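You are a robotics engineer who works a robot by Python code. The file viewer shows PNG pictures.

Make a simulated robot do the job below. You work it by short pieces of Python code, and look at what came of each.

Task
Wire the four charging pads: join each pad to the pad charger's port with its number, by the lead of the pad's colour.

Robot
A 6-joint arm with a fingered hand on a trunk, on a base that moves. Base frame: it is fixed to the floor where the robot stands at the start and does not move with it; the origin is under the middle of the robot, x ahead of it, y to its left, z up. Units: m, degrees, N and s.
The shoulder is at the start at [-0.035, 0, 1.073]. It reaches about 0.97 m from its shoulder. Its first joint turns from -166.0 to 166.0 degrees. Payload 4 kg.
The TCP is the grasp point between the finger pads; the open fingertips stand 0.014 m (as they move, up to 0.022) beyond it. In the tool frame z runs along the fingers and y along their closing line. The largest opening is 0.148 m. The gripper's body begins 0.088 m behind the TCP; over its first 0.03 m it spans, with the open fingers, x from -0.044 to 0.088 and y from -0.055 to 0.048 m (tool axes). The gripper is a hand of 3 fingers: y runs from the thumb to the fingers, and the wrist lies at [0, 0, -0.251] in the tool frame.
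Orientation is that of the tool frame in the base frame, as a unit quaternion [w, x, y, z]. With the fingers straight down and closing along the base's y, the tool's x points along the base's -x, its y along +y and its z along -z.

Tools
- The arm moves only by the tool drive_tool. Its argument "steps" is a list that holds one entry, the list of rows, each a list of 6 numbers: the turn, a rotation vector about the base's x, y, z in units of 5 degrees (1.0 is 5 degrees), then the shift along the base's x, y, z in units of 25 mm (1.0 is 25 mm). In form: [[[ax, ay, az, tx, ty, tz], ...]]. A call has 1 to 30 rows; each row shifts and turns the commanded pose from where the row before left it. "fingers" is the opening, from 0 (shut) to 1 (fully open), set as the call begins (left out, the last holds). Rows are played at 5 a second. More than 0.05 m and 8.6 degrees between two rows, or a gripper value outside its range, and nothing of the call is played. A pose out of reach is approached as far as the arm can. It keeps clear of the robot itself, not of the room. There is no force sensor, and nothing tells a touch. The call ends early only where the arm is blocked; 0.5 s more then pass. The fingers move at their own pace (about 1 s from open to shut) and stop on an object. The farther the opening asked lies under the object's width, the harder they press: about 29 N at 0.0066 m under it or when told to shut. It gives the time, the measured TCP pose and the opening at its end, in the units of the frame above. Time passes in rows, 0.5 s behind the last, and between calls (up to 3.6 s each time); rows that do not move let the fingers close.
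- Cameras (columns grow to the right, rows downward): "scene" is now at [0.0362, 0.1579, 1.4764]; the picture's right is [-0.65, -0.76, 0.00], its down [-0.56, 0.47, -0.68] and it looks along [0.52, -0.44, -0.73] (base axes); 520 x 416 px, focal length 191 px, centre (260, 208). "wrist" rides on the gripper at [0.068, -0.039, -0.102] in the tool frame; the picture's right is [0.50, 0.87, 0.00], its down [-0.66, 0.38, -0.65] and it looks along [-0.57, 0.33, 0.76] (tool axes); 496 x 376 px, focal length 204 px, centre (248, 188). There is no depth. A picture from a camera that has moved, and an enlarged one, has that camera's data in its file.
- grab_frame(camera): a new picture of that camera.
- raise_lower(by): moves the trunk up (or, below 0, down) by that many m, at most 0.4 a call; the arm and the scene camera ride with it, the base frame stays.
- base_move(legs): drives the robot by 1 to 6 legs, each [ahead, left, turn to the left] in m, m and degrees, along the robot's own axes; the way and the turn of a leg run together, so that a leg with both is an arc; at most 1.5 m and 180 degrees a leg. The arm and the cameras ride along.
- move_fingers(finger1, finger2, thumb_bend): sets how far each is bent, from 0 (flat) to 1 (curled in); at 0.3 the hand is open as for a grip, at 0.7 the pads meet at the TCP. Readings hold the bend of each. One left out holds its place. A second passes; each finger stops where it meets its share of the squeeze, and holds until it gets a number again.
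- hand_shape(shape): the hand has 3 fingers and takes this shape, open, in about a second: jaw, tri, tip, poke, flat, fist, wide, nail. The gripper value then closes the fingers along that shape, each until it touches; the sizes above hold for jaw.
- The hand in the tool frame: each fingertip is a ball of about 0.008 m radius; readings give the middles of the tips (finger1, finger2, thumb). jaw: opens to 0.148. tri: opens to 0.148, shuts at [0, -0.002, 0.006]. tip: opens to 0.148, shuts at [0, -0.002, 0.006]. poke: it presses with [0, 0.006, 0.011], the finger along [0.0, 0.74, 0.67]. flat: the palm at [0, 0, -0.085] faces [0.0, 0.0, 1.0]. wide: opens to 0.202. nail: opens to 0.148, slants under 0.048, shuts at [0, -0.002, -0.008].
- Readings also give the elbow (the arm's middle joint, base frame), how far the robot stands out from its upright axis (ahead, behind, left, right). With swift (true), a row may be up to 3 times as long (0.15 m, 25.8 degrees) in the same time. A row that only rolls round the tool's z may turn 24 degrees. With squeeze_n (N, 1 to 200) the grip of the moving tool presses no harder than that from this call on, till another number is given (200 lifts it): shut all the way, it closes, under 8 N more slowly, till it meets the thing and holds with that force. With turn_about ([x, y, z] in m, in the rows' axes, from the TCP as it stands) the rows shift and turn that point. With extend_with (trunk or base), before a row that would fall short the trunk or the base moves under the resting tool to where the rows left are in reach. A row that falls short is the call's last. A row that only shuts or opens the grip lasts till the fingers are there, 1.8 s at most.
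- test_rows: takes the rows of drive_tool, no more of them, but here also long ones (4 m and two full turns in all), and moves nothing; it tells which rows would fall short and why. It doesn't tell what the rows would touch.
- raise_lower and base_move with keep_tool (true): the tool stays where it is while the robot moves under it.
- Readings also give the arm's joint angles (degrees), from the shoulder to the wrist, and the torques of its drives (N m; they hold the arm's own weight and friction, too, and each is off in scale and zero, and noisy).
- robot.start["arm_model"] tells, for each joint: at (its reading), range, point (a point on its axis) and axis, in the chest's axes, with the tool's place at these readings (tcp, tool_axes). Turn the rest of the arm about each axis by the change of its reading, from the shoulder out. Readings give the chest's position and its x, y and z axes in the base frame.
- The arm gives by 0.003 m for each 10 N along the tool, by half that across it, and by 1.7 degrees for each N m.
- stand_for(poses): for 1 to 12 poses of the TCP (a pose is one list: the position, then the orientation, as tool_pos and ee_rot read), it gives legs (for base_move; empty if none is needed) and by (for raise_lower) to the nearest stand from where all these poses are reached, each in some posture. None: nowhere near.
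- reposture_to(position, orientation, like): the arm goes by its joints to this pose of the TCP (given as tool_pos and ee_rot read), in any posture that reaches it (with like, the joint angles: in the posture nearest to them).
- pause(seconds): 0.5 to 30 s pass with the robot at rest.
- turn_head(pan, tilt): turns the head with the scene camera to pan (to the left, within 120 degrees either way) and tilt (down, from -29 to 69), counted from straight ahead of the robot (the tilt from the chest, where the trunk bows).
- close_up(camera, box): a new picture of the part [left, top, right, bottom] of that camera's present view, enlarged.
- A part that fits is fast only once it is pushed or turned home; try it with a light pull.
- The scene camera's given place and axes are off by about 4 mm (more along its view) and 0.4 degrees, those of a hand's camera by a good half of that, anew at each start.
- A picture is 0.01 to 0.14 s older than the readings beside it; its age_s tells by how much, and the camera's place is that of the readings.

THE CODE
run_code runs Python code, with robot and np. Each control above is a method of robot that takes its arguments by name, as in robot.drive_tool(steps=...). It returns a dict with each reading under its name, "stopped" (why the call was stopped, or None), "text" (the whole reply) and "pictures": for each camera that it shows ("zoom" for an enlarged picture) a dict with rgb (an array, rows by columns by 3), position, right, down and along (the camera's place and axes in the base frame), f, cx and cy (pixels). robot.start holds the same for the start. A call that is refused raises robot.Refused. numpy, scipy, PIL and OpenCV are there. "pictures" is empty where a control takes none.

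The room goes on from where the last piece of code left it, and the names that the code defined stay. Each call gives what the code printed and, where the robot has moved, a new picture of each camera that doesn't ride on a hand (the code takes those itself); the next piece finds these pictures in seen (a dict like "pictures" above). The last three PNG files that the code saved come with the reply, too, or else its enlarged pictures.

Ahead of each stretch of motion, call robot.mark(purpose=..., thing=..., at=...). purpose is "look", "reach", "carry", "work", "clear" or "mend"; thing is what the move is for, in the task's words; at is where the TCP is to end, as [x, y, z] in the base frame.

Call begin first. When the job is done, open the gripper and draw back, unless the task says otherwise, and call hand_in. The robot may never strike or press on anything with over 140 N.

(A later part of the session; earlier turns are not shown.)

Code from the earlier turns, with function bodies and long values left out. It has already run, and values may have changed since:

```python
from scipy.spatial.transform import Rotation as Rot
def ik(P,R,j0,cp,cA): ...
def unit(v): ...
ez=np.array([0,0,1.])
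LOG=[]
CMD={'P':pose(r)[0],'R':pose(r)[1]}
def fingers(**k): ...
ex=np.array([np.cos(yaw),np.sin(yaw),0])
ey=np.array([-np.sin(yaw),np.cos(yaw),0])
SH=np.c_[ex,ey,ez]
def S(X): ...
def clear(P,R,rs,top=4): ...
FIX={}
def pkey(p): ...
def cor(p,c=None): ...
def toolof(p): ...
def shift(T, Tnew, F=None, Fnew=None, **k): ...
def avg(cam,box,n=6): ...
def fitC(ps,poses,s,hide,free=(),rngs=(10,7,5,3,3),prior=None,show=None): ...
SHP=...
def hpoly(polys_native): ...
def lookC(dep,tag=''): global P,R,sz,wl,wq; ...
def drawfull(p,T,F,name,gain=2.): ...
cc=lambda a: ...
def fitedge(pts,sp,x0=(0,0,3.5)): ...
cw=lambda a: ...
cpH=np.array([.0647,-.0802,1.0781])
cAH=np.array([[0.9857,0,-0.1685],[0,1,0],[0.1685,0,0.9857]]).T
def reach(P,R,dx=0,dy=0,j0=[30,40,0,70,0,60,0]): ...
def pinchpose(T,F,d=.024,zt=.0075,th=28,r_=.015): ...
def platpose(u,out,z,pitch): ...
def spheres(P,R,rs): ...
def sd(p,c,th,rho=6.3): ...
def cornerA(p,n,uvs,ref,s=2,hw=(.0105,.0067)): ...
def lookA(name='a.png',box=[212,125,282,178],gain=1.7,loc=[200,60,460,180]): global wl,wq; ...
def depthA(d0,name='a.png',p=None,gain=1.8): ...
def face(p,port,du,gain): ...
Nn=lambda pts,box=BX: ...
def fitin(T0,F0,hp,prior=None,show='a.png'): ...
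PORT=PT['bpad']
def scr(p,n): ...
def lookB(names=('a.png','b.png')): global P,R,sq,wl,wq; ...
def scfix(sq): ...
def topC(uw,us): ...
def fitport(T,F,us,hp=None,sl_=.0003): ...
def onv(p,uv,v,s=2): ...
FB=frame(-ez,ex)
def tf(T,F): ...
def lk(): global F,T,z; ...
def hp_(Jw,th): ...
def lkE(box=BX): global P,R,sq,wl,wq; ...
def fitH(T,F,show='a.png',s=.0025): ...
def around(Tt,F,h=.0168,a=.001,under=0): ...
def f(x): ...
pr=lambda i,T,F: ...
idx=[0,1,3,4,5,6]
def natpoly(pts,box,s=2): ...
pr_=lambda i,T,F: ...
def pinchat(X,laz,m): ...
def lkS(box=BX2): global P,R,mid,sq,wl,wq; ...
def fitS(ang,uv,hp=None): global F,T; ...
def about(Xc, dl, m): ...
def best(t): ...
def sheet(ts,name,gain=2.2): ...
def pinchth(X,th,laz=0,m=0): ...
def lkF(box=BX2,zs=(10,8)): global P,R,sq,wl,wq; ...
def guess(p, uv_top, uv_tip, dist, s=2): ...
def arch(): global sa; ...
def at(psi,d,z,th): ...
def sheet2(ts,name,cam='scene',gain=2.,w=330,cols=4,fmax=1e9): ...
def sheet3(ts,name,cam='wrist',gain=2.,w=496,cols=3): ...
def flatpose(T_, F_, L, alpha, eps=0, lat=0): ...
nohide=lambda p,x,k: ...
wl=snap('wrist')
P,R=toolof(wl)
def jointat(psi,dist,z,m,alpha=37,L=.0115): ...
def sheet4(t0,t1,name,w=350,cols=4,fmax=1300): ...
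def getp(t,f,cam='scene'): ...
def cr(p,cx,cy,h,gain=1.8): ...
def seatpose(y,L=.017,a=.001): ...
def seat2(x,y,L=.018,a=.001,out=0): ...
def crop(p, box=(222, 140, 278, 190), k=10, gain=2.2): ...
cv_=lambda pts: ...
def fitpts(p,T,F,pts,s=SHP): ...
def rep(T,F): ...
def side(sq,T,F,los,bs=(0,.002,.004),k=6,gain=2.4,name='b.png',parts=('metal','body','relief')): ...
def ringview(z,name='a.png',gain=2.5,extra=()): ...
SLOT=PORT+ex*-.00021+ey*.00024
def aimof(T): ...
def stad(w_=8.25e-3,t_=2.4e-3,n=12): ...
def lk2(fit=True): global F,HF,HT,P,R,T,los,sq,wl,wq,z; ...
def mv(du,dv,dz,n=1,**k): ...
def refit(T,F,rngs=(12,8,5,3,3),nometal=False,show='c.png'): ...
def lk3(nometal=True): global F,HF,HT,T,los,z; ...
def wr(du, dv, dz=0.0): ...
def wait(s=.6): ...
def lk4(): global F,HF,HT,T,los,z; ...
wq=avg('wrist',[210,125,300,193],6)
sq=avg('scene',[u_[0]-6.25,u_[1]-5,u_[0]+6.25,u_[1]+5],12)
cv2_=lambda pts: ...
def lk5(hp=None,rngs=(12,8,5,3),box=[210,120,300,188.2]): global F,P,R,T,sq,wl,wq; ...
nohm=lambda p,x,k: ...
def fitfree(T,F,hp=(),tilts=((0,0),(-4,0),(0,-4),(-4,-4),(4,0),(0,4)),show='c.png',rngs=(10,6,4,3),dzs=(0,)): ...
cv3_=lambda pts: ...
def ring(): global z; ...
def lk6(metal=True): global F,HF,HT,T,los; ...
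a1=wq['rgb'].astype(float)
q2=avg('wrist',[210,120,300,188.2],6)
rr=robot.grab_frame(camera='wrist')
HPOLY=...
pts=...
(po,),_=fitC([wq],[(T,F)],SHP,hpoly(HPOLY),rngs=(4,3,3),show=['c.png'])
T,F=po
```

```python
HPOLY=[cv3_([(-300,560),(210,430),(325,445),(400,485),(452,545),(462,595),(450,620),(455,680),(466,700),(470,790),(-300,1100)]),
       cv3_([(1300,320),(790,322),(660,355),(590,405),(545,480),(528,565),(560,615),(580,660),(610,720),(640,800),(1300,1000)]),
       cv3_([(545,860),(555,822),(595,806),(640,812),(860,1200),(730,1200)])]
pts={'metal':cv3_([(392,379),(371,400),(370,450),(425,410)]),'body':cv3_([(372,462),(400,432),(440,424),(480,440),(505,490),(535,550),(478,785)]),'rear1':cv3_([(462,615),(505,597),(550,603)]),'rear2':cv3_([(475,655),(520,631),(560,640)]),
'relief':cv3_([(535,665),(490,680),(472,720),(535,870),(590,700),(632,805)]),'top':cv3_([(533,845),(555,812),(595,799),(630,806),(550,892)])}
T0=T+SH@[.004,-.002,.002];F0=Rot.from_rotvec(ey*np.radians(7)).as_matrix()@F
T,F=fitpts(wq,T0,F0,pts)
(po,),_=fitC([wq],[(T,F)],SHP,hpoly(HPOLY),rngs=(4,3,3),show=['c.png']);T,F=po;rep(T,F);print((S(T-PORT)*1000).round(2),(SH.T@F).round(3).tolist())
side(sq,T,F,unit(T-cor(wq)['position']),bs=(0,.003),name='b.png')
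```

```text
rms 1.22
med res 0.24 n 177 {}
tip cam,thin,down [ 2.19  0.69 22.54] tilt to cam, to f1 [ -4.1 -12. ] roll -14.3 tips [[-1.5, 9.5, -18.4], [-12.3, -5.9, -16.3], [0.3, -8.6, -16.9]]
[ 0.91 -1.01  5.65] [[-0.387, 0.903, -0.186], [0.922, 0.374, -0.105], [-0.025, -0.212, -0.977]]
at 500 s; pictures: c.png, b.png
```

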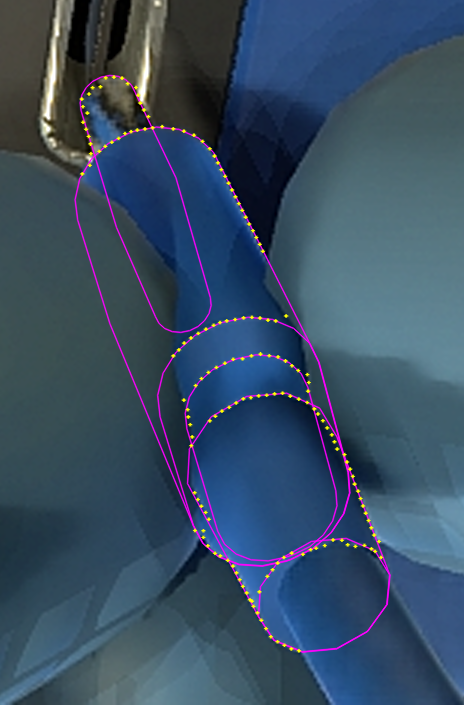

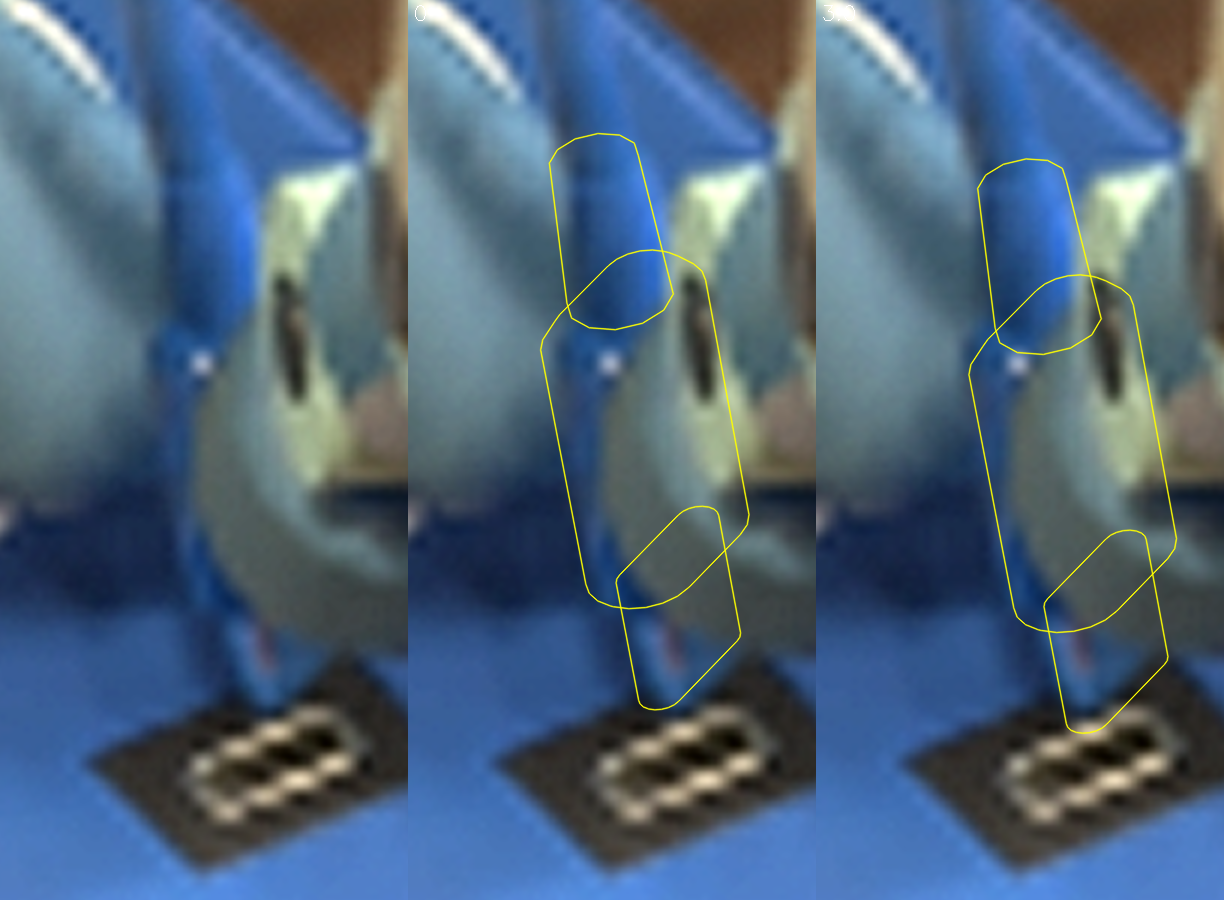

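```python
HT=R.T@(T-P);HF=R.T@F
Pn,Rn=tf(SLOT,FB);camn=Pn+Rn@(R.T@(cor(wq)['position']-P));losn=unit(SLOT-camn);print('los',SH.T@losn,reach(Pn,Rn))
BIAS=.0025
Tn=SLOT-losn*BIAS+ez*.002;print(S(Tn-PORT)*1000)
print(clear(*tf(SLOT-losn*BIAS-ez*.0075,FB),[.0146,.010,.0043]))
robot.mark(purpose='work',thing='blue lead, plug into the blue pad',at=[float(x) for x in tf(SLOT-ez*.005,FB)[0]])
shift(T,Tn,F,FB,amax=6)
wait(.5)
lk6()
```

```text
los [ 0.0604 -0.4905 -0.8694] ([34.0, 50.0, 0.0, 63.0, 16.0, 49.0, 10.0], np.float64(0.0))
[-0.361   1.4661  4.1734]
[(np.float64(3.4), 'tip1', 'bpad'), (np.float64(6.0), 'tip0', 'bpad'), (np.float64(6.4), 'tip2', 'bpad'), (np.float64(9.6), 'cap1', 'bpad')]
rows 6 t 501.7 pos [ 0.6981 -0.4404  0.8475] err mm [ 0.7 -1.7 -0.7] deg [-0.37 -0.19 -0.06] j [33.6, 49.5, 0.0, 63.6, 15.9, 48.0, 9.7] tq [3.07, -23.7, 0.31, -6.73, 0.1, -0.31, -0.07] bend [0.66, 0.69, 0.71] tips [[0.0118, 0.0106, 0.0055], [-0.0076, 0.0067, 0.0063], [0.0001, -0.0031, 0.0047]]
t 502.2 [0.6977, -0.4404, 0.8474] tq [2.85, -23.15, 0.32, -7.49, 0.17, -0.24, 0.02] tips [[0.0118, 0.0106, 0.0055], [-0.0076, 0.0067, 0.0063], [0.0001, -0.0031, 0.0047]]
located by ['bs1', 'bs2', 'port', 'ys'] shift mm [-0.28  0.21  0.78] [-0.01  0.12 -0.08] res [-0.01  0.01 -0.13  0.06  0.18  0.08 -0.01 -0.13]
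located by ['bs1', 'bs2', 'port', 'ys'] shift mm [-0.3   0.2   0.77] [-0.01  0.12 -0.07] res [-0.01  0.01 -0.12  0.05  0.17  0.07 -0.01 -0.12]
[('bs1', 0.83), ('bs2', 0.98), ('port', 0.94), ('two', 0.56, 'no'), ('ys', 0.98)]
tip-port if the grip is unchanged [-0.4985  1.3338  3.2313] [[0.001, 1.0, 0.004], [1.0, -0.001, -0.001], [-0.001, 0.004, -1.0]]
med res 0.62 n 166 {}
med res 0.31 n 222 {}
med res 0.57 n 220 {}
score 163
tip cam,thin,down [ 2.32  1.54 22.58] tilt to cam, to f1 [ -3.8 -10.5] roll -16.9 tips [[-1.6, 10.1, -19.4], [-12.0, -6.2, -15.2], [0.4, -7.6, -16.7]]
raw [0.35 1.25 3.38] aim [ 0.83 -0.91  0.  ] [[-0.046, 0.998, 0.031], [0.999, 0.046, -0.002], [-0.003, 0.031, -1.0]]
at 502 s; pictures: scene, b.png, c.png, a.png
```

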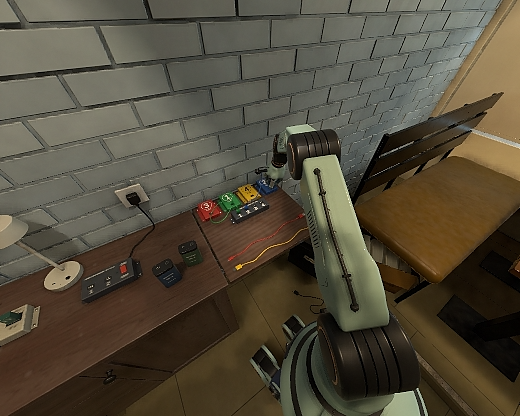

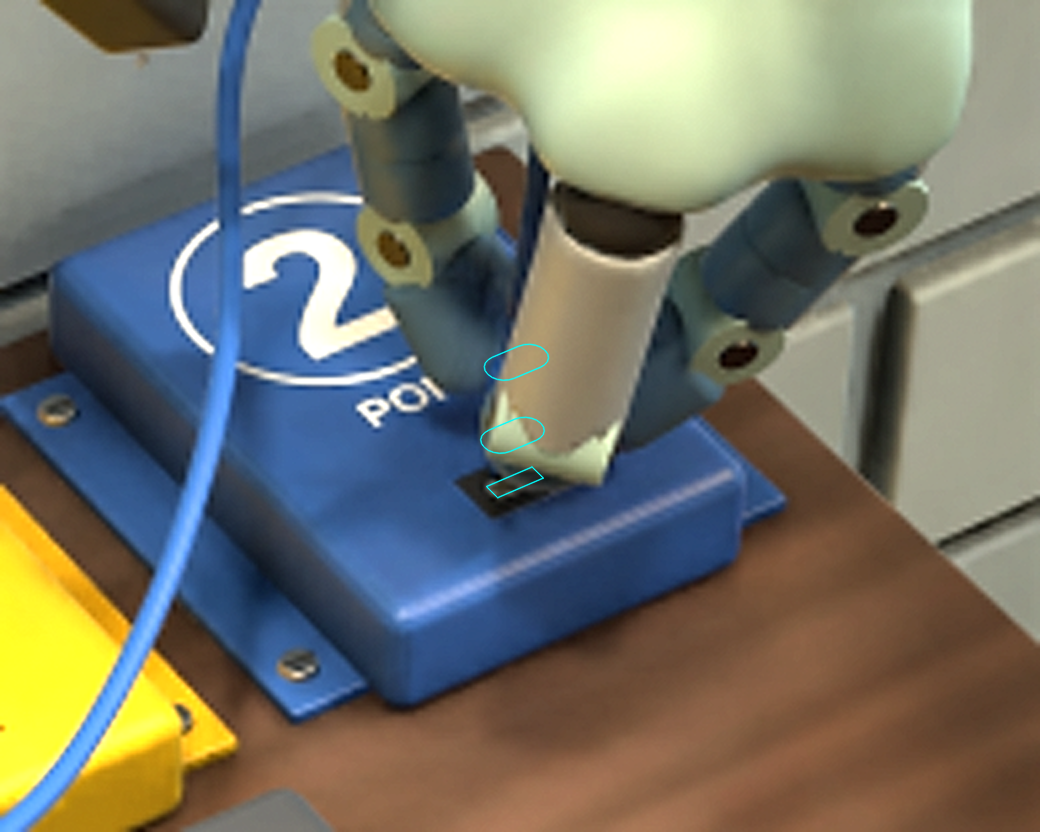

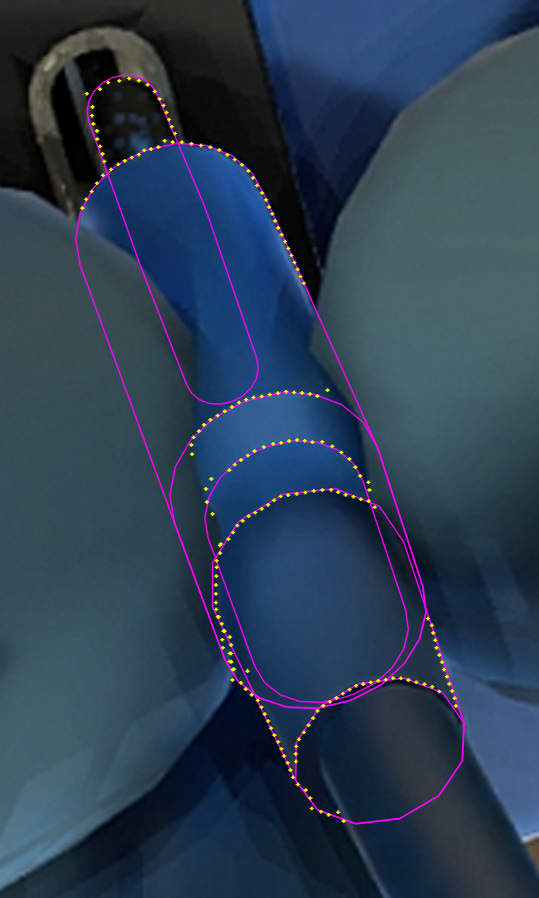

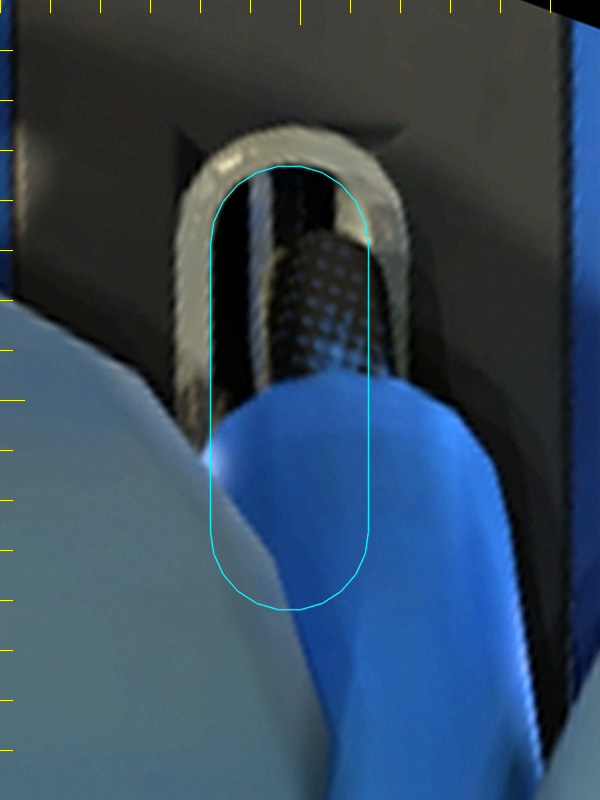

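```python
shift(T,T+(ex*-.72+ey*.3-ez*.2)*.001,F,FB)
lk6()
```

```text
rows 1 t 502.7 pos [ 0.6965 -0.4397  0.8456] err mm [-0.8 -1.6 -2.6] deg [-0.18 -0.26  0.04] j [33.2, 50.6, 0.0, 61.4, 13.8, 50.5, 14.2] tq [3.12, -23.72, 0.29, -7.3, 0.14, -0.27, -0.01] bend [0.66, 0.69, 0.71] tips [[0.0118, 0.0106, 0.0055], [-0.0076, 0.0067, 0.0063], [0.0001, -0.0031, 0.0047]]
located by ['bs1', 'bs2', 'two', 'ys'] shift mm [-0.1  -0.96  2.87] [-0.05  0.07 -0.05] res [ 0.04  0.04 -0.17 -0.    0.15  0.1   0.01 -0.11]
located by ['bs1', 'bs2', 'two', 'ys'] shift mm [-0.13 -0.98  2.82] [-0.05  0.06 -0.04] res [ 0.02  0.03 -0.12  0.02  0.12  0.05 -0.   -0.09]
[('bs1', 0.97), ('bs2', 0.98), ('port', 0.5, 'no'), ('two', 0.91), ('ys', 0.97)]
tip-port if the grip is unchanged [-0.9058  0.9167  2.0959] [[-0.0, 1.0, -0.001], [1.0, 0.0, 0.0], [0.0, -0.001, -1.0]]
med res 0.52 n 168 {}
med res 0.25 n 228 {}
med res 0.56 n 216 {}
score 174
tip cam,thin,down [ 2.48  1.69 22.49] tilt to cam, to f1 [ -3.6 -10. ] roll -17.2 tips [[-1.8, 10.1, -19.2], [-12.1, -6.3, -15.2], [0.3, -7.6, -16.7]]
raw [-0.74  1.02  2.22] aim [-0.48 -0.47  0.  ] [[-0.005, 1.0, 0.009], [1.0, 0.005, 0.0], [-0.0, 0.009, -1.0]]
at 503 s; pictures: scene, b.png, c.png, a.png
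```

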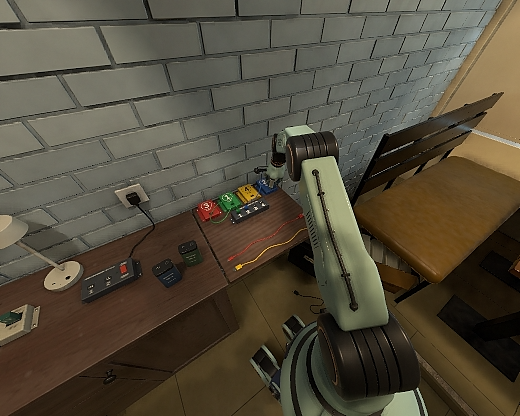

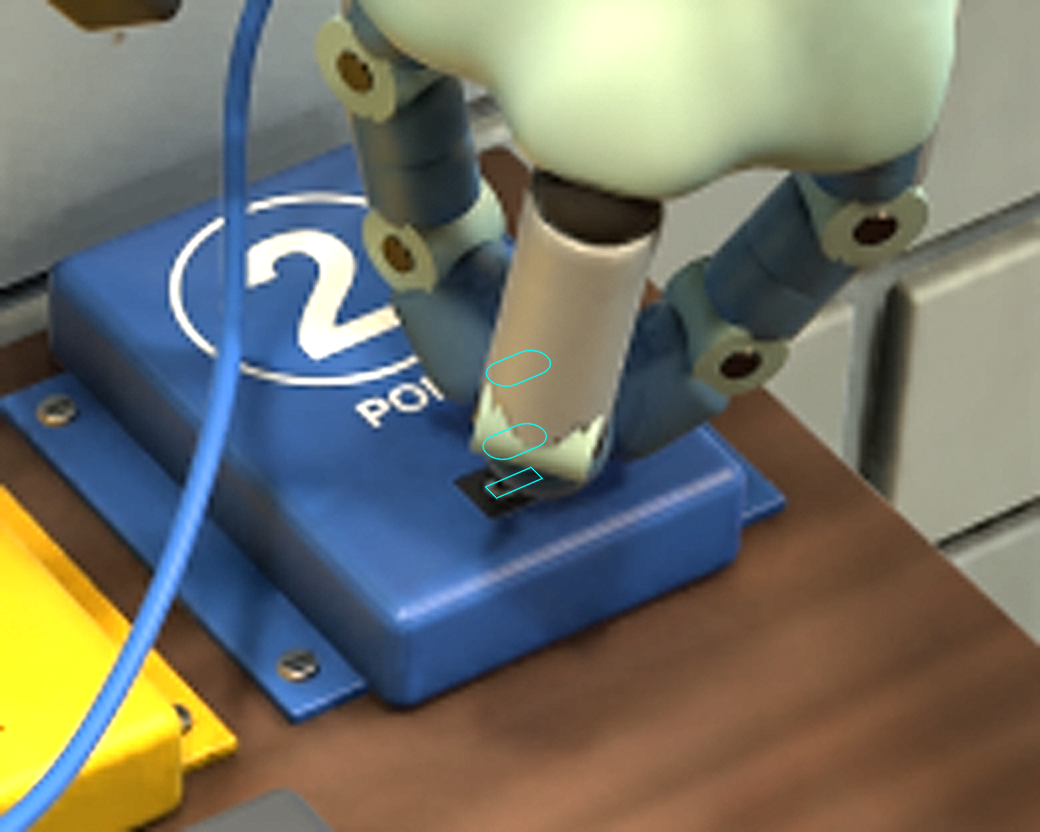

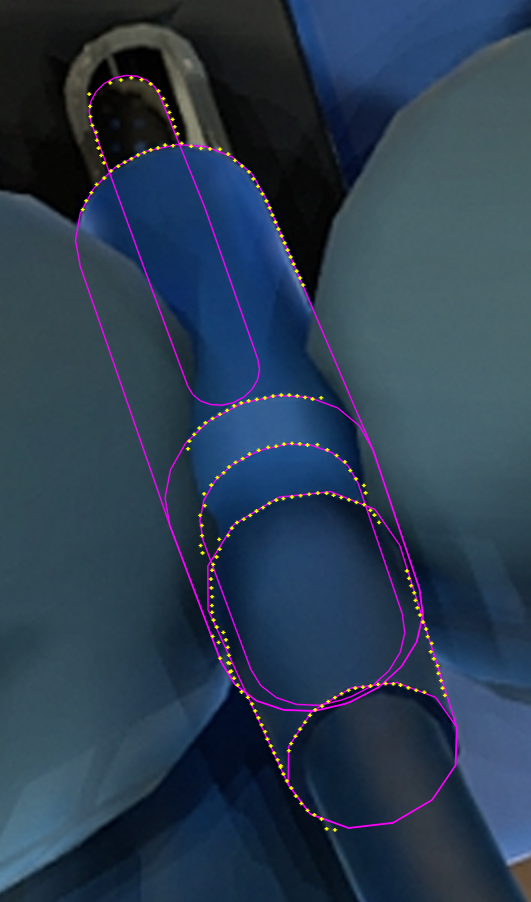

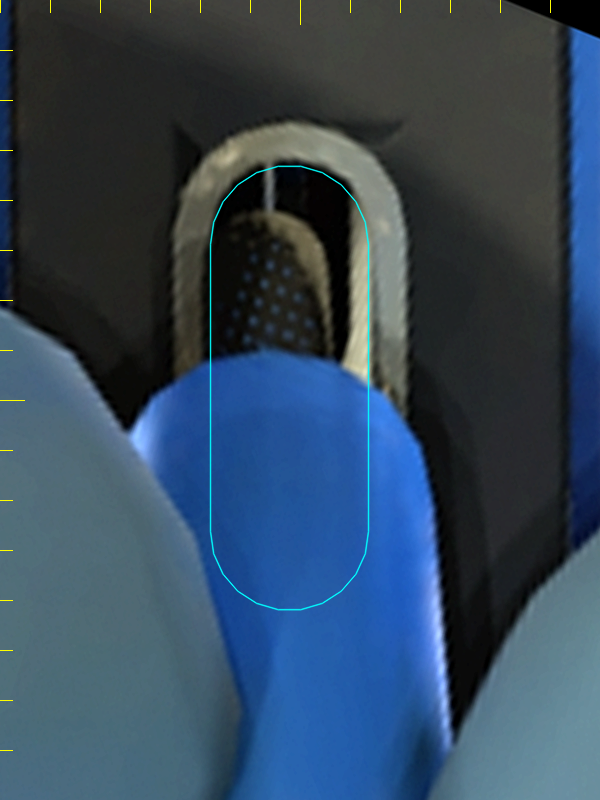

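```python
L={}
for p in LOG:
    if p['cam']=='wrist' and p['tag']=='loc' and p['t']>482 and pkey(p) in FIX: L[p['t']]=p
for t_,p in L.items():
    j,e=ik(*toolof(p),[31,53,0,55,4,55,0],cpH,cAH);print(t_,j[idx].round(3))
j,e=ik(CMD['P'],CMD['R'],[31,53,0,55,4,55,0],cpH,cAH);print('cmd',j[idx].round(3))
```

```text
482.8 [31.001 51.501 57.25   4.371 53.227  0.631]
483.6 [31.052 53.839 53.56   5.581 57.155 -0.347]
484.1 [31.275 53.967 53.334  5.744 57.191 -0.715]
484.8 [31.293 53.995 53.795  5.906 56.734 -0.83 ]
485.3 [31.281 54.269 53.261  5.788 56.993 -0.714]
485.6 [31.289 54.243 53.282  5.795 57.025 -0.722]
486.3 [30.504 53.119 55.388  2.973 54.796  0.802]
487.0 [30.475 53.144 55.627  2.979 54.456  0.779]
487.4 [30.398 53.1   55.582  2.953 54.569  0.859]
487.9 [30.401 53.028 55.57   2.946 54.636  0.885]
488.2 [30.407 53.013 55.584  2.95  54.641  0.884]
488.6 [30.413 53.071 55.565  2.97  54.615  0.858]
488.9 [30.414 53.06  55.586  2.975 54.613  0.854]
489.7 [30.411 53.063 55.589  2.969 54.614  0.869]
490.0 [30.411 53.063 55.589  2.969 54.614  0.869]
490.5 [30.429 53.275 55.38   2.986 54.562  0.857]
490.9 [30.441 53.105 55.981  3.054 54.034  0.768]
491.4 [30.414 53.115 56.102  2.972 53.822  0.838]
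493.4 [30.344 53.492 56.054  3.007 53.589  0.911]
494.7 [30.348 53.509 55.96   3.042 53.747  0.874]
496.0 [30.807 61.528 37.392  3.823 72.221  4.876]
497.3 [30.786 61.667 36.963  3.824 72.563  4.919]
498.4 [31.292 61.547 36.877  5.339 72.784 -3.334]
500.0 [31.292 61.543 36.884  5.34  72.779 -3.33 ]
502.2 [33.579 49.672 63.525 15.741 48.316  9.755]
502.7 [33.191 50.571 61.492 13.629 50.558 14.329]
cmd [33.18  50.657 61.281 13.83  50.746 14.198]
at 503 s; pictures: none, as the robot has not moved
```

```python
def dj(d):
    j0,_=ik(CMD['P'],CMD['R'],[31,53,0,55,4,55,0],cpH,cAH);j1,_=ik(CMD['P']+SH@np.array(d)*.001,CMD['R'],j0,cpH,cAH);return (j1-j0)[idx].round(3)
print(dj((.48,.55,0)),dj((0,0,-1)))
mv(.48,.55,0,2)
lk6()
```

```text
[-0.062  0.032 -0.077 -0.031  0.031  0.086] [-0.008  0.081  0.012  0.015 -0.092 -0.019]
None t 503.3 [0.6981, -0.4387, 0.8466] tq [2.93, -23.35, 0.12, -7.29, 0.07, -0.28, 0.05] tips [[0.0118, 0.0106, 0.0055], [-0.0076, 0.0067, 0.0063], [0.0001, -0.0031, 0.0047]]
located by ['bs1', 'bs2', 'two', 'ys'] shift mm [-0.35  1.38  1.1 ] [-0.02  0.08 -0.01] res [ 0.03  0.03 -0.15  0.01  0.14  0.05  0.   -0.09]
located by ['bs1', 'bs2', 'two', 'ys'] shift mm [-0.38  1.36  1.07] [-0.02  0.06 -0.01] res [ 0.03  0.03 -0.13  0.01  0.12  0.05 -0.   -0.08]
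[('bs1', 0.97), ('bs2', 0.98), ('port', 0.54, 'no'), ('two', 0.8), ('ys', 0.97)]
tip-port if the grip is unchanged [-0.1408  1.8789  2.3073] [[-0.005, 1.0, 0.009], [1.0, 0.005, 0.001], [0.001, 0.009, -1.0]]
med res 0.49 n 160 {}
med res 0.25 n 232 {}
med res 0.53 n 219 {}
score 181
tip cam,thin,down [ 2.4   1.64 22.7 ] tilt to cam, to f1 [ -3.5 -10.1] roll -16.9 tips [[-1.6, 10.1, -19.4], [-12.0, -6.2, -15.4], [0.4, -7.6, -16.9]]
raw [-0.17  1.82  2.09] aim [0.09 0.4  0.  ] [[-0.001, 1.0, 0.008], [1.0, 0.0, 0.004], [0.004, 0.008, -1.0]]
at 503 s; pictures: scene, b.png, c.png, a.png
```

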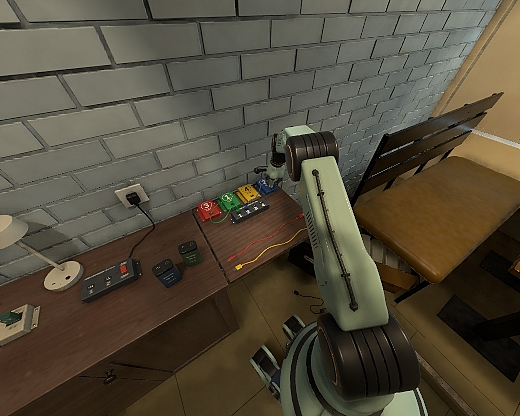

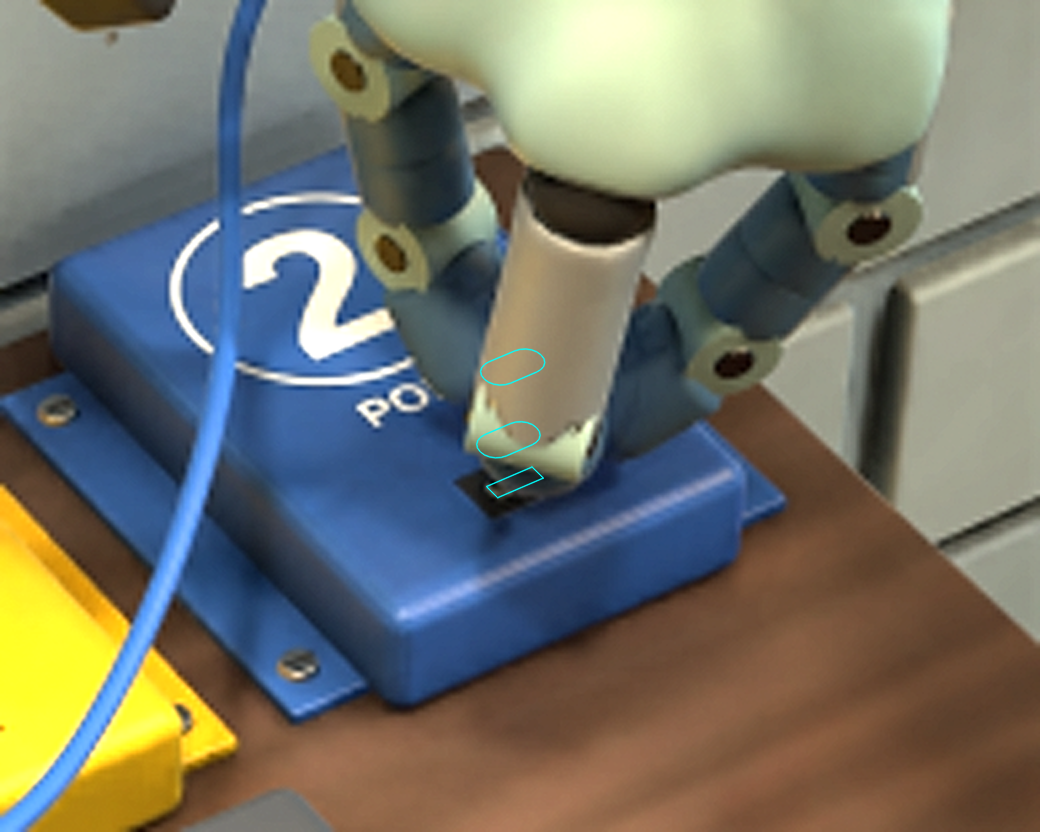

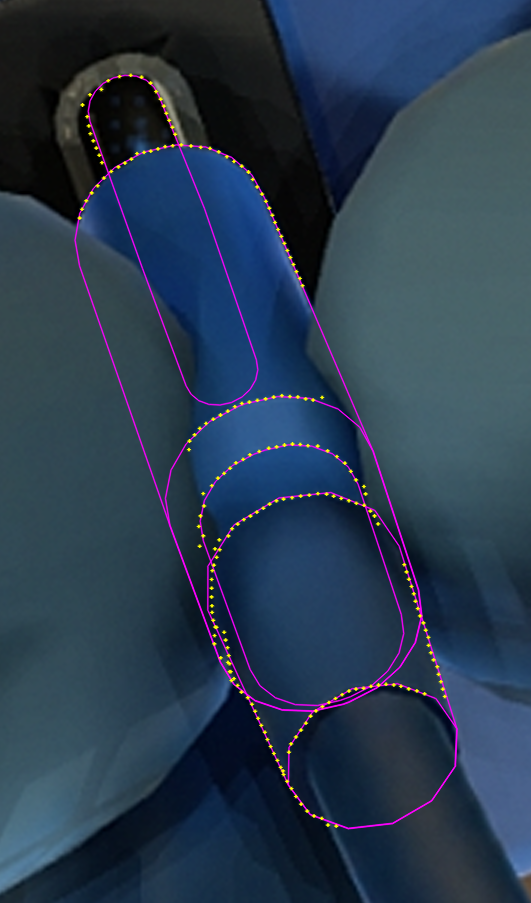

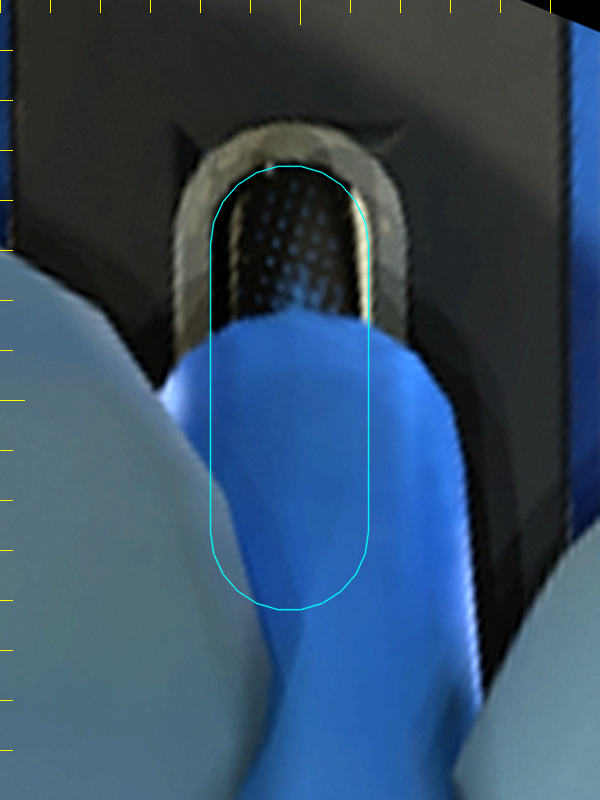

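```python
mv(0,-.15,-2.6,2)
lk6(False)
```

```text
None t 504.1 [0.6975, -0.4392, 0.8469] tq [2.99, -22.99, 0.61, -6.67, 0.16, -0.3, -0.05] tips [[0.0118, 0.0106, 0.0055], [-0.0076, 0.0067, 0.0063], [0.0001, -0.0031, 0.0047]]
located by ['bs1', 'bs2', 'two', 'ys'] shift mm [-1.3   0.78  2.15] [-0.03  0.08 -0.08] res [ 0.03  0.03 -0.16  0.02  0.15  0.08  0.01 -0.12]
located by ['bs1', 'bs2', 'two', 'ys'] shift mm [-1.37  0.71  2.04] [-0.01  0.05 -0.07] res [ 0.03  0.04 -0.09  0.01  0.07  0.06 -0.   -0.1 ]
[('bs1', 0.97), ('bs2', 0.97), ('port', 0.52, 'no'), ('two', 0.81), ('ys', 0.97)]
tip-port if the grip is unchanged [-0.1196  1.7939  1.0746] [[-0.001, 1.0, 0.009], [1.0, 0.001, 0.003], [0.003, 0.009, -1.0]]
med res 0.49 n 151 {}
med res 0.28 n 206 {}
med res 0.49 n 181 {}
score 161
tip cam,thin,down [ 2.39  1.55 22.49] tilt to cam, to f1 [ -3.5 -10.5] roll -16.8 tips [[-1.6, 10.1, -19.3], [-12.0, -6.2, -15.2], [0.4, -7.6, -16.6]]
raw [-0.25  1.81  1.26] aim [-0.01  0.85  0.  ] [[-0.0, 1.0, 0.002], [1.0, 0.0, 0.005], [0.005, 0.002, -1.0]]
at 504 s; pictures: scene, b.png, c.png, a.png
```

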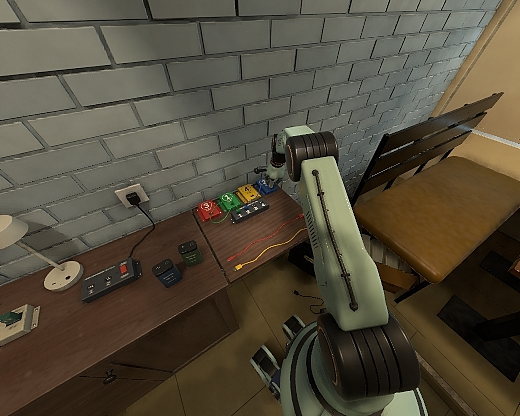

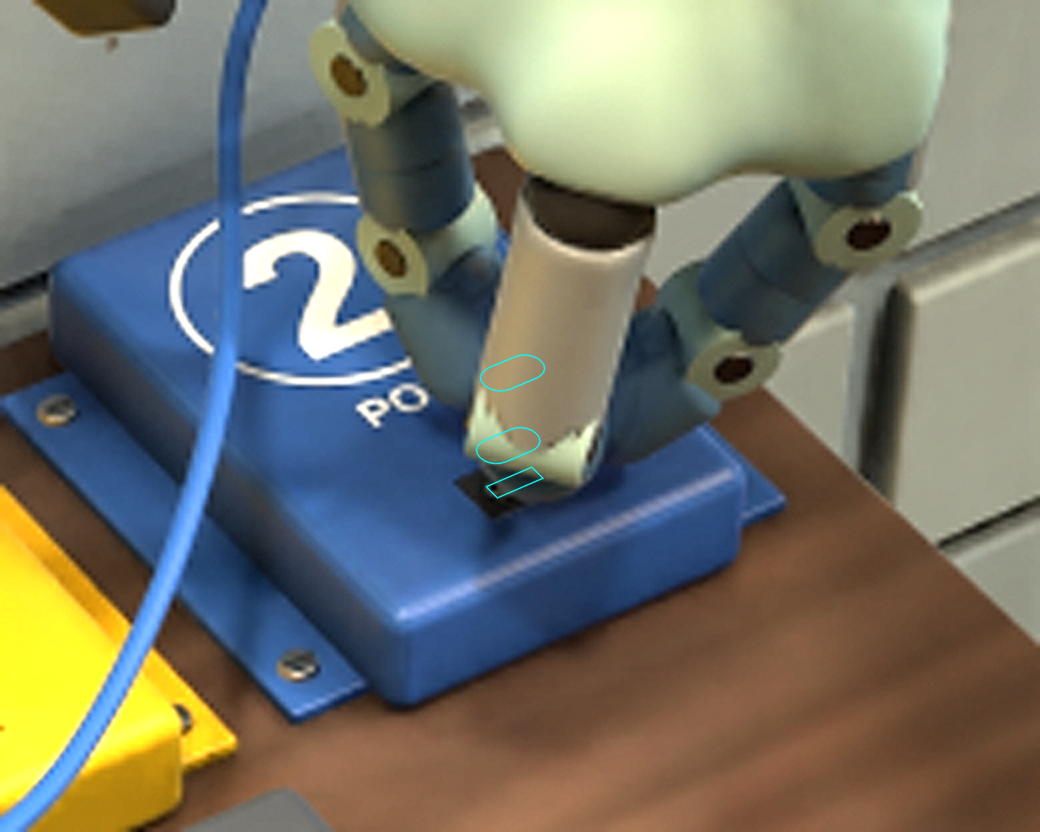

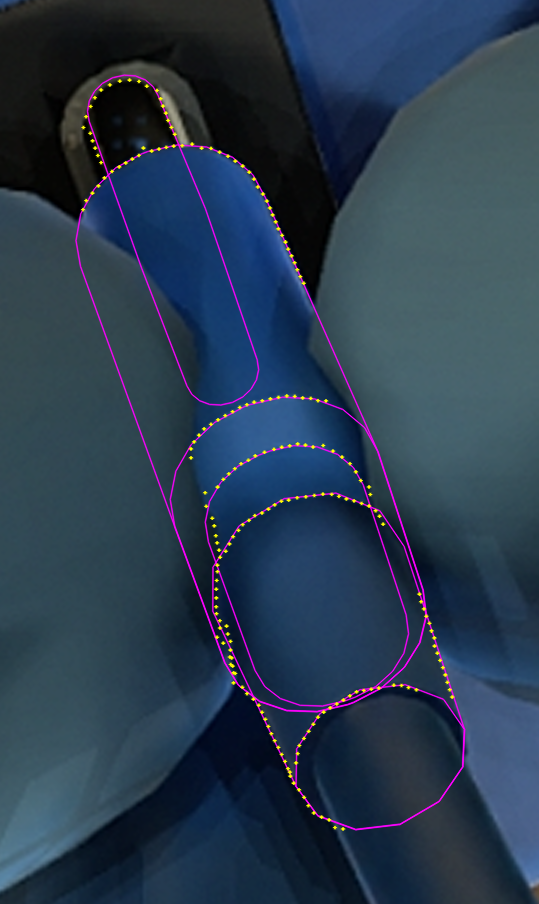

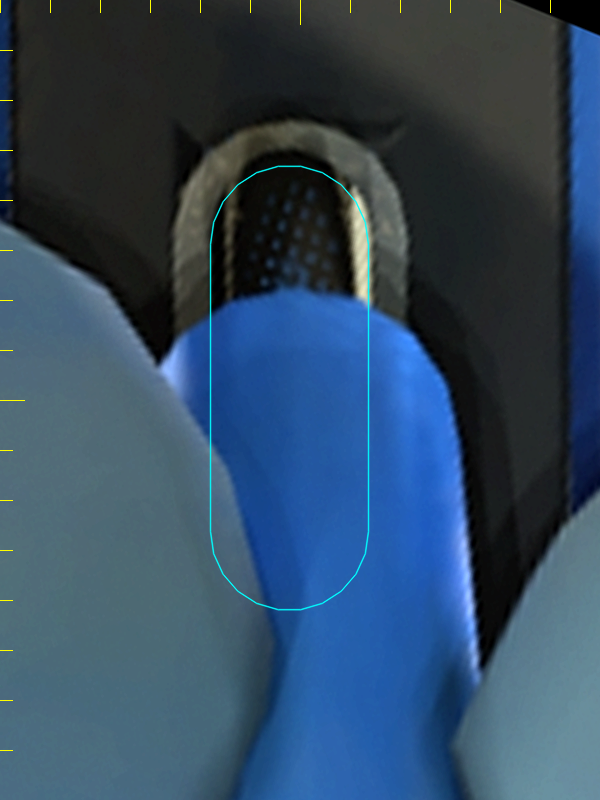

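```python
mv(-.05,-.75,-.9,1)
lk6(False)
```

```text
None t 504.6 [0.6959, -0.4401, 0.845] tq [3.09, -22.84, 0.2, -6.27, 0.13, -0.22, -0.05] tips [[0.0118, 0.0106, 0.0055], [-0.0076, 0.0067, 0.0063], [0.0001, -0.0031, 0.0047]]
located by ['bs1', 'bs2', 'port', 'two', 'ys'] shift mm [0.94 1.1  1.93] [-0.01  0.12 -0.07] res [-0.01  0.01 -0.19  0.03  0.21  0.01  0.05  0.1  -0.02 -0.14]
located by ['bs1', 'bs2', 'port', 'two', 'ys'] shift mm [0.91 1.12 1.95] [-0.02  0.11 -0.06] res [-0.   -0.01 -0.18  0.04  0.15  0.06  0.08  0.05 -0.01 -0.13]
[('bs1', 0.98), ('bs2', 0.96), ('port', 0.76), ('two', 0.98), ('ys', 0.98)]
tip-port if the grip is unchanged [-0.7958  1.025   0.6645] [[-0.001, 1.0, 0.002], [1.0, 0.001, 0.007], [0.007, 0.002, -1.0]]
med res 0.38 n 157 {}
med res 0.27 n 191 {}
med res 0.42 n 171 {}
score 165
tip cam,thin,down [ 3.23  1.88 22.35] tilt to cam, to f1 [-1.  -9.8] roll -16.0 tips [[-1.5, 10.1, -18.9], [-12.2, -6.2, -15.6], [0.3, -7.7, -16.6]]
raw [-0.27  1.74  0.92] aim [-0.04  0.98  0.  ] [[0.006, 1.0, 0.027], [0.999, -0.008, 0.044], [0.044, 0.027, -0.999]]
at 505 s; pictures: scene, b.png, c.png, a.png
```

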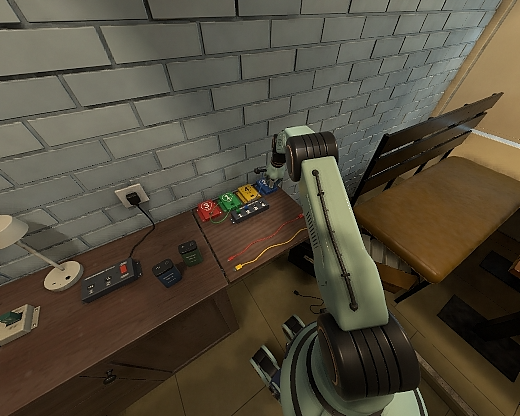

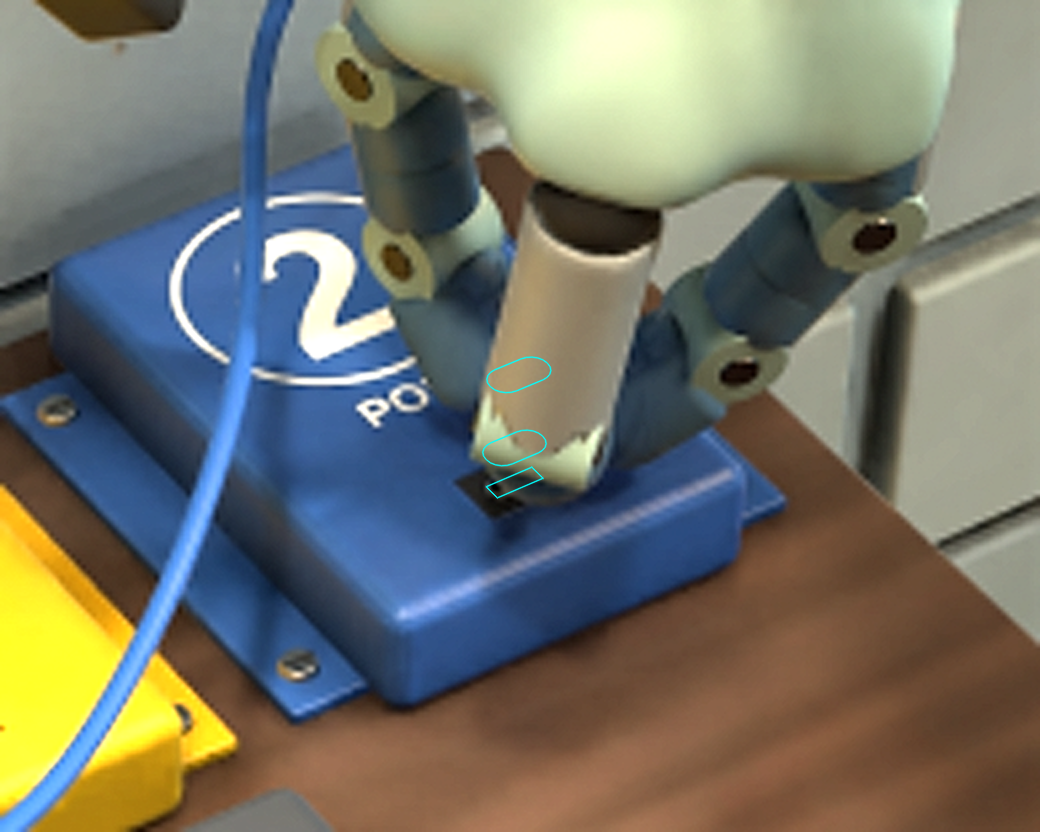

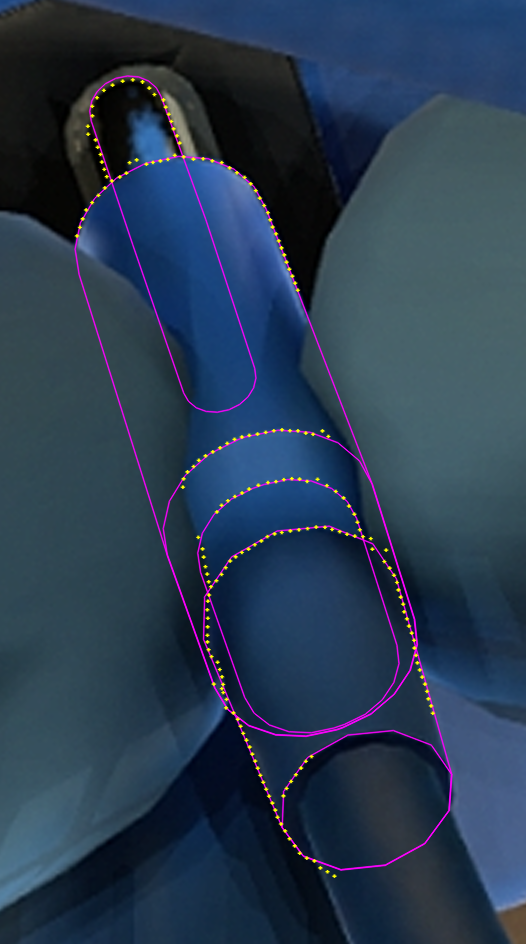

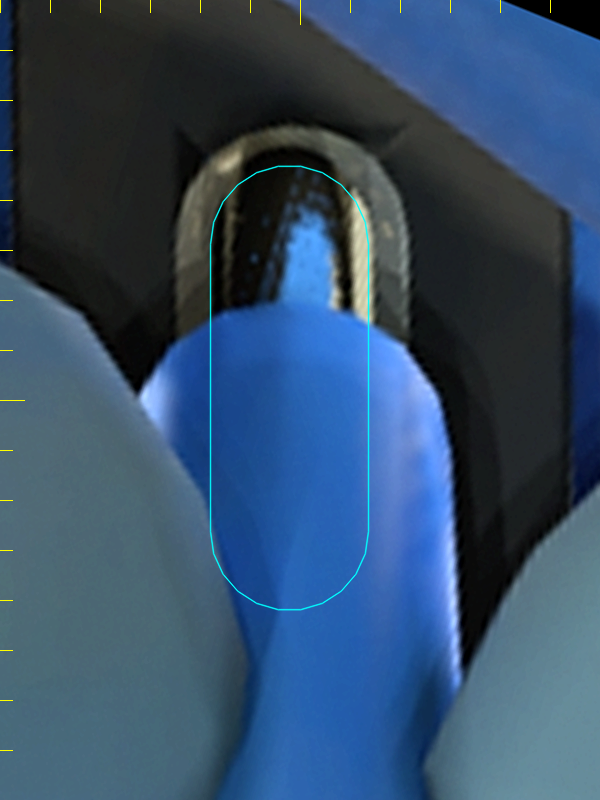

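```python
shift(T,T+(ey*-.72+ez*2.3)*.001,F,FB,vmax=.0013)
lk6()
```

```text
rows 3 t 505.7 pos [ 0.6977 -0.4396  0.8481] err mm [-0.6 -1.2  0.8] deg [-0.04 -0.03  0.18] j [32.2, 50.9, 0.0, 60.1, 9.6, 51.4, 17.0] tq [2.24, -23.27, 0.17, -7.36, 0.07, -0.34, 0.08] bend [0.66, 0.69, 0.71] tips [[0.0118, 0.0106, 0.0055], [-0.0076, 0.0067, 0.0063], [0.0001, -0.0031, 0.0047]]
located by ['bs1', 'bs2', 'two', 'ys'] shift mm [-0.24  0.33  1.63] [-0.03  0.05 -0.12] res [ 0.04  0.05 -0.15  0.    0.11  0.11  0.02 -0.14]
located by ['bs1', 'bs2', 'two', 'ys'] shift mm [-0.24  0.33  1.59] [-0.03  0.05 -0.11] res [ 0.03  0.04 -0.13  0.03  0.11  0.07  0.01 -0.13]
[('bs1', 0.95), ('bs2', 0.97), ('port', 0.19, 'no'), ('two', 0.93), ('ys', 0.95)]
tip-port if the grip is unchanged [0.4623 0.736  2.5393] [[-0.002, 1.0, 0.001], [1.0, 0.002, 0.001], [0.001, 0.001, -1.0]]
med res 0.37 n 175 {}
med res 0.26 n 223 {}
med res 0.5 n 215 {}
score 167
tip cam,thin,down [ 2.76  1.64 22.42] tilt to cam, to f1 [ -3.  -10.2] roll -18.3 tips [[-2.1, 10.1, -19.1], [-12.1, -6.6, -15.2], [0.4, -7.6, -16.6]]
raw [0.12 0.34 2.42] aim [ 0.34 -1.4   0.  ] [[-0.038, 0.999, -0.017], [0.999, 0.037, -0.031], [-0.03, -0.018, -0.999]]
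at 506 s; pictures: scene, b.png, c.png, a.png
```

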